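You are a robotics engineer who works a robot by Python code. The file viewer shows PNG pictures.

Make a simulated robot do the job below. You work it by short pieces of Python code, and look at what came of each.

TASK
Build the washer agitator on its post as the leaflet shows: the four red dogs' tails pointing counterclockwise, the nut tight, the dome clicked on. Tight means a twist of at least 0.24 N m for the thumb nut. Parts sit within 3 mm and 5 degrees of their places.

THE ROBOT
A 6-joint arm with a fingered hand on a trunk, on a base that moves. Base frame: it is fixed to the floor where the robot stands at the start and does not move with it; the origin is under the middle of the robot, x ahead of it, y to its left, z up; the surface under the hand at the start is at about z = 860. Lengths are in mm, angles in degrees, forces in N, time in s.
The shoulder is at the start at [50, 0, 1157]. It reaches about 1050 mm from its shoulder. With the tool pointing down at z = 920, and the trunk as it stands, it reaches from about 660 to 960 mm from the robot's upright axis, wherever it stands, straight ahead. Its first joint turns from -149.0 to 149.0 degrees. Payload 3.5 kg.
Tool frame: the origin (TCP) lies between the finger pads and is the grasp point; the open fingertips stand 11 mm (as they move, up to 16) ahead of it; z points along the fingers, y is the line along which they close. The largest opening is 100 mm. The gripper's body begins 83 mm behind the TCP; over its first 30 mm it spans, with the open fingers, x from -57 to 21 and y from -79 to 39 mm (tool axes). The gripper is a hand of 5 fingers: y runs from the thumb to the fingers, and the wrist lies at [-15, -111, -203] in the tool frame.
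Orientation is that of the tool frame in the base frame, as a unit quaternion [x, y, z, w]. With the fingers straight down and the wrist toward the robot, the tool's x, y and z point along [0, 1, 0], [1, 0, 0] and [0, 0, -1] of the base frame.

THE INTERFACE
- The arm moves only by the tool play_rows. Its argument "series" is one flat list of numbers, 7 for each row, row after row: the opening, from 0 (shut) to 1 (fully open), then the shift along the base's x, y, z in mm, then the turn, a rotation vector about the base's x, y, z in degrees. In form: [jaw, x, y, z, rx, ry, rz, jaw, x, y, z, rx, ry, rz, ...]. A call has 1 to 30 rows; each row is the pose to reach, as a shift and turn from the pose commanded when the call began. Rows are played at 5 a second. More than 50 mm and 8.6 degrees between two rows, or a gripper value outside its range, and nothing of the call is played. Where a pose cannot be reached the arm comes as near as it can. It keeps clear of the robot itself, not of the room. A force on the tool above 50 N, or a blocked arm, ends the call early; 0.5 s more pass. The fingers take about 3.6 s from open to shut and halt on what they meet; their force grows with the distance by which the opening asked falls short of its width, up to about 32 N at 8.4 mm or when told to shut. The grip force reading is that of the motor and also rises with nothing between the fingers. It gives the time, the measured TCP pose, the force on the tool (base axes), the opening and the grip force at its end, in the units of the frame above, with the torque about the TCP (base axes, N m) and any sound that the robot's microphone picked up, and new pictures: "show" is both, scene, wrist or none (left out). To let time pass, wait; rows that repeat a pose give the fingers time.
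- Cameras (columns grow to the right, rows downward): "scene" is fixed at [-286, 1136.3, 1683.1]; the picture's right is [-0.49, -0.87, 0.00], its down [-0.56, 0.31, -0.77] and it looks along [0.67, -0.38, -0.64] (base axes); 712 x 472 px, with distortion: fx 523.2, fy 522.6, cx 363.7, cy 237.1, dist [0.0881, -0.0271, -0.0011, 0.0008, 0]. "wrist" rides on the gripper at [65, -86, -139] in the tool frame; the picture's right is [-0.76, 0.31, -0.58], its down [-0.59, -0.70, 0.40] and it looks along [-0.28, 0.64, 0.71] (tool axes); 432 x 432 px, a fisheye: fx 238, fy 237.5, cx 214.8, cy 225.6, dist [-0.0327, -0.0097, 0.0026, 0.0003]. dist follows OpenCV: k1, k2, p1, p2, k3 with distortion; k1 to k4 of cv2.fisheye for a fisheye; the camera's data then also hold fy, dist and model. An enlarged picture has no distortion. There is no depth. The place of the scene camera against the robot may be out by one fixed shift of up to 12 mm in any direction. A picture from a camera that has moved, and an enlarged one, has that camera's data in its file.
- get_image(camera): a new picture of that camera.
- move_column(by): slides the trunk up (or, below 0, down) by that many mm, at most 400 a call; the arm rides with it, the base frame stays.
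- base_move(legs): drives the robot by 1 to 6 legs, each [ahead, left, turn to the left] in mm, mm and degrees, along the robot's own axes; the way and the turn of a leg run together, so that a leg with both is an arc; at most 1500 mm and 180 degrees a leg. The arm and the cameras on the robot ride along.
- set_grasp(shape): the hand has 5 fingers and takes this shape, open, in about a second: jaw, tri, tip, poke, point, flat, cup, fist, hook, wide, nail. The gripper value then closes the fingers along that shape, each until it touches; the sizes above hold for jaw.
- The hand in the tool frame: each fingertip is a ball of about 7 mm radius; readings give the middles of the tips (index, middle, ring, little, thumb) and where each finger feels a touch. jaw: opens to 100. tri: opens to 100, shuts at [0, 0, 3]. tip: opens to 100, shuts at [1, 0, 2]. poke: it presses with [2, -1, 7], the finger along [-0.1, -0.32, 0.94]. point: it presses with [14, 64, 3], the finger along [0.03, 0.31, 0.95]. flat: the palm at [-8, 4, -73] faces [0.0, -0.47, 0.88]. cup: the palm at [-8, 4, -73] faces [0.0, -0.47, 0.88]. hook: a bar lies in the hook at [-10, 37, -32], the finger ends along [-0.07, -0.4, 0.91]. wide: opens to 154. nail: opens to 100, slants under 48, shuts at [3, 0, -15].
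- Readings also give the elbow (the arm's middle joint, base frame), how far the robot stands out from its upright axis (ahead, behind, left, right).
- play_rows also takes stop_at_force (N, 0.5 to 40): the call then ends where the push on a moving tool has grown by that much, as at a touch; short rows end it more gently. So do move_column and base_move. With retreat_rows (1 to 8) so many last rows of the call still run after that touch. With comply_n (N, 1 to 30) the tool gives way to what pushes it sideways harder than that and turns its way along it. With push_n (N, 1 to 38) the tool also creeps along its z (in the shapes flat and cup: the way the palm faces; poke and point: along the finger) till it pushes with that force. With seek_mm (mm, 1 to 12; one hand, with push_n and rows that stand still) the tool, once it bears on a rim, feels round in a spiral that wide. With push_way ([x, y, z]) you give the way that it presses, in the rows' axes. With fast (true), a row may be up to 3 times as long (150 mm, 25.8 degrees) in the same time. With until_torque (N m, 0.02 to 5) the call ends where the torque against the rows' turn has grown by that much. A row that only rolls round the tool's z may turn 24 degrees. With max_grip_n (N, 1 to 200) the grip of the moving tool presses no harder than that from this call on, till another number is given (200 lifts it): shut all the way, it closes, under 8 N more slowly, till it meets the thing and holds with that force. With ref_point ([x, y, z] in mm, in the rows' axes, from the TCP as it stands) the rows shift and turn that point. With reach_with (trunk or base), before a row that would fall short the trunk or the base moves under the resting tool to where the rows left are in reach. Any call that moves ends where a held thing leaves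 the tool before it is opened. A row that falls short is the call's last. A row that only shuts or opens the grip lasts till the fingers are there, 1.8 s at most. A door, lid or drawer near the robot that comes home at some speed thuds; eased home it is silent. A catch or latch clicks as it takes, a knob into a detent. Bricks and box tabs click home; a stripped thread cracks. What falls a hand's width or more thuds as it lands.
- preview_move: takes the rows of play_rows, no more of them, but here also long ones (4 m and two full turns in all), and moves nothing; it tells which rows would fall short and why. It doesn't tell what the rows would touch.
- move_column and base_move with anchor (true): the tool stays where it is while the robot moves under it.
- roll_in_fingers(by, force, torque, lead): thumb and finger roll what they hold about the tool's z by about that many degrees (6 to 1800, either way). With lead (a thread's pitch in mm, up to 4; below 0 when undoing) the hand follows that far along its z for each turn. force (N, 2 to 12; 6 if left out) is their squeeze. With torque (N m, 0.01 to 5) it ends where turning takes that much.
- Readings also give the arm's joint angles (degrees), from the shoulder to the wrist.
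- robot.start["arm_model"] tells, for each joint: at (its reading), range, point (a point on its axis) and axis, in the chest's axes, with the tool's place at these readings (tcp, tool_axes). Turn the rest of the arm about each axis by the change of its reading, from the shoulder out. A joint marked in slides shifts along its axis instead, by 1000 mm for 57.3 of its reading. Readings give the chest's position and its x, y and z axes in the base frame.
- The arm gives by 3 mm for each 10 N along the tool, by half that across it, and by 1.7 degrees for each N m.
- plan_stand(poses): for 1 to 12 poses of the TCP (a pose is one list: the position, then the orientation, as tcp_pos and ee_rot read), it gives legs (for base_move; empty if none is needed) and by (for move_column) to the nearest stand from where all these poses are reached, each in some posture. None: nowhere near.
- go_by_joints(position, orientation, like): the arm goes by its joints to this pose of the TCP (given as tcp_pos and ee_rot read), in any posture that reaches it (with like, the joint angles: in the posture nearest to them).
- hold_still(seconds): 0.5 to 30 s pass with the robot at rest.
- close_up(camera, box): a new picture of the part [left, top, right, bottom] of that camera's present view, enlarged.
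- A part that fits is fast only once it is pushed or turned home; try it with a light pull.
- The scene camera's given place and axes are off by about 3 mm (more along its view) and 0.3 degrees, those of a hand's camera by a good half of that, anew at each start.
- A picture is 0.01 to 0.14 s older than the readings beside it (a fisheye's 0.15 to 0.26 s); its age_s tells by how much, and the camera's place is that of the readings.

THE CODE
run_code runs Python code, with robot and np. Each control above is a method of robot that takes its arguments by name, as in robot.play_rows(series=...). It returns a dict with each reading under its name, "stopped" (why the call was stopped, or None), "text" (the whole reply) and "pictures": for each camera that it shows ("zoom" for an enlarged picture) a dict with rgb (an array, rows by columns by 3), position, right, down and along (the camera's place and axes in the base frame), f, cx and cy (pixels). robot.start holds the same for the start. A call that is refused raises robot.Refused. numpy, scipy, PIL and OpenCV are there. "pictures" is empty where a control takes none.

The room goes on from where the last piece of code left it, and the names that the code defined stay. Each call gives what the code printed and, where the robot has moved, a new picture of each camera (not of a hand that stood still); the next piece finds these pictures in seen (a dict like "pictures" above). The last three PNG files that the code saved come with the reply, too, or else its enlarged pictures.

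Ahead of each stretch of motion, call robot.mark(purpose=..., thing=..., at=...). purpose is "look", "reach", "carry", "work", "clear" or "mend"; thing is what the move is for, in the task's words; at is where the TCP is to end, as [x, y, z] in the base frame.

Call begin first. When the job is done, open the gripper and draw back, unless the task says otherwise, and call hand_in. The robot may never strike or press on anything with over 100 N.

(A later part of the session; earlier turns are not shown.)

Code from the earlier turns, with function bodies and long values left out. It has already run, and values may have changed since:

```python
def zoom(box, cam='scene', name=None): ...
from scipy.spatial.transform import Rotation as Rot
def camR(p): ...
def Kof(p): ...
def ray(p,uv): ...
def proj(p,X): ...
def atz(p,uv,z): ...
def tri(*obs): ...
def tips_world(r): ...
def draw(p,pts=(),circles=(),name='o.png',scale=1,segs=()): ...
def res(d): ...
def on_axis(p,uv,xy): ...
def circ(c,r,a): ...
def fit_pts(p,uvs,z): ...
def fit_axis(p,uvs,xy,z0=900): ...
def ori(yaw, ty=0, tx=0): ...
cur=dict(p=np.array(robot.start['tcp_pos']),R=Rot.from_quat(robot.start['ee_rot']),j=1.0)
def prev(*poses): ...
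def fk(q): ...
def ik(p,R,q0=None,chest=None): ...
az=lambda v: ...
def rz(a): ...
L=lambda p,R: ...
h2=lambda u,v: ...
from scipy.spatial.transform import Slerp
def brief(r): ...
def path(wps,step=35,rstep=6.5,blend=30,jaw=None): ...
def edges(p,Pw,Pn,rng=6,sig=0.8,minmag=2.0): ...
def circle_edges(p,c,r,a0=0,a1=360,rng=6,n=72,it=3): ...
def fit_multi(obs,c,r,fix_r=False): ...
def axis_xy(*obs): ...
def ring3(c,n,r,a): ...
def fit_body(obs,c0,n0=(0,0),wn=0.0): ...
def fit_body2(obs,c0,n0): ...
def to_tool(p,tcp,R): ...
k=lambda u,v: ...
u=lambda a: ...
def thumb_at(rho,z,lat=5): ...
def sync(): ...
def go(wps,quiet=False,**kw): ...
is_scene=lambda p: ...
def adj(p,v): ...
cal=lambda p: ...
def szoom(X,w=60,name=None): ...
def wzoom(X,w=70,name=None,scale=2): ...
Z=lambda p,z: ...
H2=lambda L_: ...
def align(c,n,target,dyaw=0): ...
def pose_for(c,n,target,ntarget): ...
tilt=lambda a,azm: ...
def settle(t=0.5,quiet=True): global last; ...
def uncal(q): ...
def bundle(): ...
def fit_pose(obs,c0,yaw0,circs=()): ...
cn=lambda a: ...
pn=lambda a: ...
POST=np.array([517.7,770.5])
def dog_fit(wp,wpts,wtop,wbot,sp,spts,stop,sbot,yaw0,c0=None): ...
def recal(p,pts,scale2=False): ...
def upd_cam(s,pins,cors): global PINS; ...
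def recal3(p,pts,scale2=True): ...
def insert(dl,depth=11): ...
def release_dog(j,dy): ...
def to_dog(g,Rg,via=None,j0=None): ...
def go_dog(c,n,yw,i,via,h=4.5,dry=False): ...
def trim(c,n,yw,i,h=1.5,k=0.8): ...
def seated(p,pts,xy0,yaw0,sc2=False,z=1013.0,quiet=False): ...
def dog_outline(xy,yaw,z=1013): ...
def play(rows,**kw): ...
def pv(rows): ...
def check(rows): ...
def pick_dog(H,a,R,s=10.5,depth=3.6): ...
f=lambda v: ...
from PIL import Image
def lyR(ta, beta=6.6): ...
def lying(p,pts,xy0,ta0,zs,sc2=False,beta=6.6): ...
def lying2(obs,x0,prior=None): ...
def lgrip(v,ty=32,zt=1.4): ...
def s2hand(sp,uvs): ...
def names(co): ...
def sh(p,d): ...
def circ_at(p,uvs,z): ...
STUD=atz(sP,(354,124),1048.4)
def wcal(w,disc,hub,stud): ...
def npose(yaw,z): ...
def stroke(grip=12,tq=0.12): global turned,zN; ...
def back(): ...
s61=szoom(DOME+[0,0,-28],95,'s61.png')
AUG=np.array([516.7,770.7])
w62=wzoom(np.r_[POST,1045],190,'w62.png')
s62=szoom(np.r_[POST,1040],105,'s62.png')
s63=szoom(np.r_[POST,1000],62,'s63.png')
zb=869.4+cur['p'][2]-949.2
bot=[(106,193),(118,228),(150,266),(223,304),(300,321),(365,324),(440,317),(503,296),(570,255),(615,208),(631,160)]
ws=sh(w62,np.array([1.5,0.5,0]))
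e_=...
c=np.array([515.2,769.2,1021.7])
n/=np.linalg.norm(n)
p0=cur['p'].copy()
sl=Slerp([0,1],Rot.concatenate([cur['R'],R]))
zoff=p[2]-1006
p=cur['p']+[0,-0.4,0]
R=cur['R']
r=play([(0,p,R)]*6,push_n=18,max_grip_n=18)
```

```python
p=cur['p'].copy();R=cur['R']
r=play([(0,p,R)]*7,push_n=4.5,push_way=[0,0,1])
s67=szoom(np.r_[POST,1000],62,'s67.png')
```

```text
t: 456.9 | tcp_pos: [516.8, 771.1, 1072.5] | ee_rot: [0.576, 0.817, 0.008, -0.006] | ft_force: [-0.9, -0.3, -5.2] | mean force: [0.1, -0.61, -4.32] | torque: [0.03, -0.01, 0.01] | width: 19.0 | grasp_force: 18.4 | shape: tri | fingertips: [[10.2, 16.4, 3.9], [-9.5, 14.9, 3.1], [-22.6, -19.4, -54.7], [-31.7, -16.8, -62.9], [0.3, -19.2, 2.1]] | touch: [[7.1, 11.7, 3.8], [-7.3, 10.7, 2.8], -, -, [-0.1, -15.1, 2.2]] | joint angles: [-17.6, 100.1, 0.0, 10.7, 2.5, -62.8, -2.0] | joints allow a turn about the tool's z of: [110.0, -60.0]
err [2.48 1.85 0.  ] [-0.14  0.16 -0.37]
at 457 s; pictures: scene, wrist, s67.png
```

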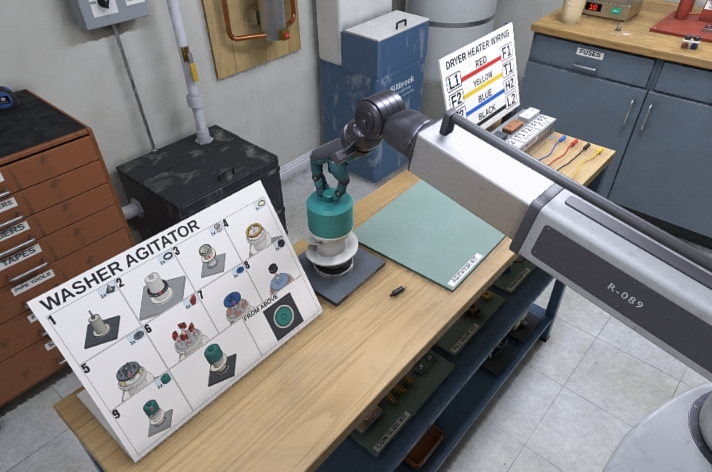

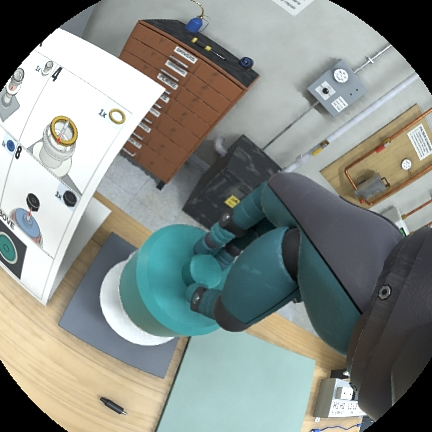

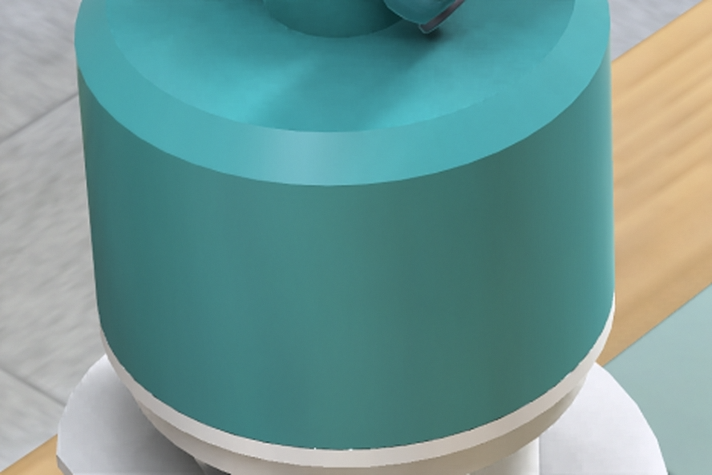

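```python
p=cur['p']-[0,0,1.8];R=cur['R'];pe=np.array([400,690,1170.])
robot.mark(purpose='clear',thing='dome',at=[float(v_) for v_ in pe])
r=play([(0,p,R),(0.45,p,R),(0.45,p,R)],max_grip_n=200)
assert r['width']>33
go([(Z(p,1115),R),(pe,ori(20))],step=28,blend=12,jaw=0.8,quiet=True);settle(quiet=False)
s68=szoom(np.r_[POST,965],150,'s68.png')
s=robot.get_image(camera='scene')['pictures']['scene']
Image.fromarray(np.vstack([robot.start['pictures']['scene']['rgb'],s['rgb']])).resize((1068,1416),Image.LANCZOS).save('cmp.png')
```

```text
t: 458.5 | tcp_pos: [516.7, 770.9, 1072.2] | ee_rot: [0.576, 0.818, 0.008, -0.005] | ft_force: [0.9, -0.2, -0.2] | mean force: [0.16, -0.19, 0.03] | torque: [0.02, 0.0, 0.02] | width: 45.5 | grasp_force: 0.1 | shape: tri | fingertips: [[8.7, 29.7, 4.4], [-8.2, 29.0, 4.2], [-23.8, -17.3, -42.2], [-32.6, -17.3, -52.1], [-1.8, -30.6, 1.8]] | joint angles: [-17.6, 100.0, 0.0, 10.7, 2.4, -62.7, -2.0] | joints allow a turn about the tool's z of: [110.0, -60.0]
err [2.38 1.65 1.5 ] [-0.21  0.06 -0.3 ]
8 rows; bad [] min [-17.68 101.39   0.     4.89   2.5  -75.71  -5.93] max [-13.69 112.54   0.    10.81   3.84 -63.87  -2.14]
t: 461.2 | tcp_pos: [401.3, 690.7, 1169.1] | ee_rot: [0.576, 0.817, -0.001, 0.0] | ft_force: [0.8, 0.8, 0.6] | mean force: [-0.02, 0.01, 0.13] | torque: [0.01, -0.02, -0.01] | width: 79.6 | grasp_force: 0.1 | shape: tri | fingertips: [[9.1, 45.9, 2.7], [-7.8, 46.7, 3.9], [-23.3, -17.2, -41.0], [-33.1, -16.3, -49.2], [-0.7, -48.1, 2.2]] | joint angles: [-13.7, 112.3, 0.0, 5.1, 3.6, -75.6, -5.5]
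at 461 s; pictures: scene, wrist, s68.png, cmp.png
```

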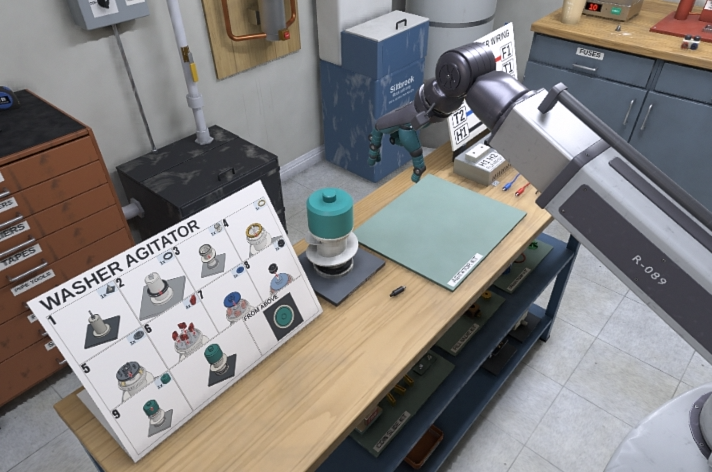

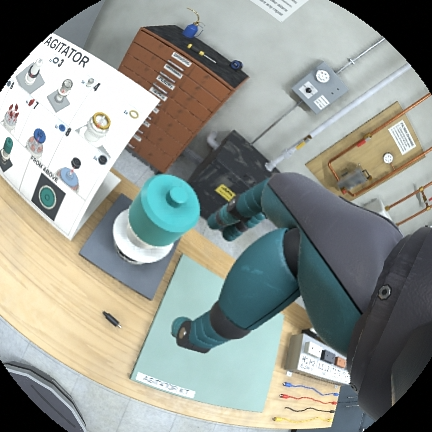

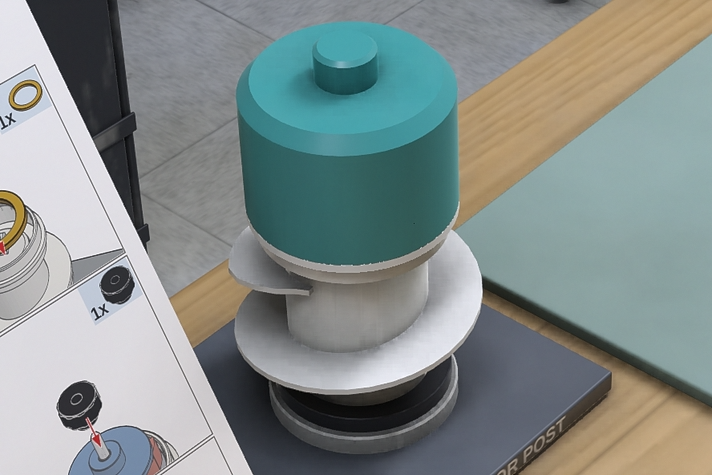

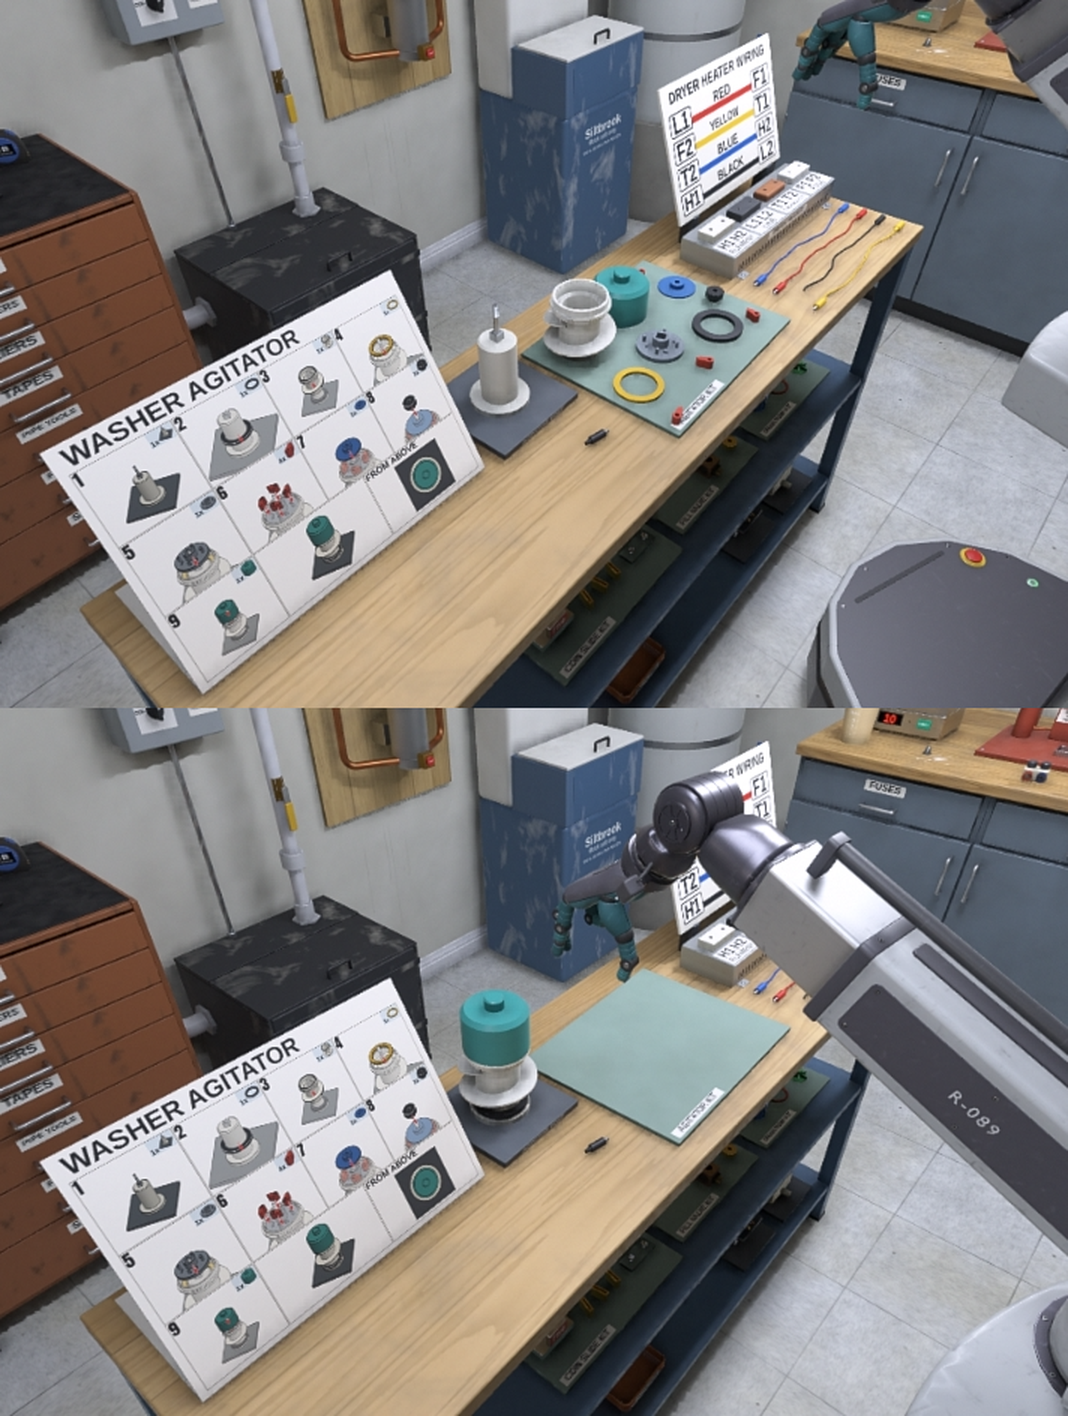

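```python
X=on_axis(s68,(345,47),STUD[:2]);print('knob top',X,'side offset',np.linalg.norm(X[:2]-STUD[:2]).round(1))
print('shoulder',fit_pts(s68,[(236,97),(250,130),(295,151),(345,156),(400,148),(440,125),(458,92)],989.6+59.4))
print('bottom',fit_pts(s68,[(246,215),(265,243),(305,261),(352,265),(400,258),(440,238),(459,205)],989.6))
```

```text
knob top [ 517.91  771.11 1073.  ] side offset 0.6
shoulder (array([ 519.91,  770.42, 1049.  ]), np.float64(48.56), 0.49)
bottom (array([519.87, 770.31, 989.6 ]), np.float64(48.89), 0.5)
at 461 s; pictures: none, as the robot has not moved
```

Request:
hand_in()

```text
Handed in.
```

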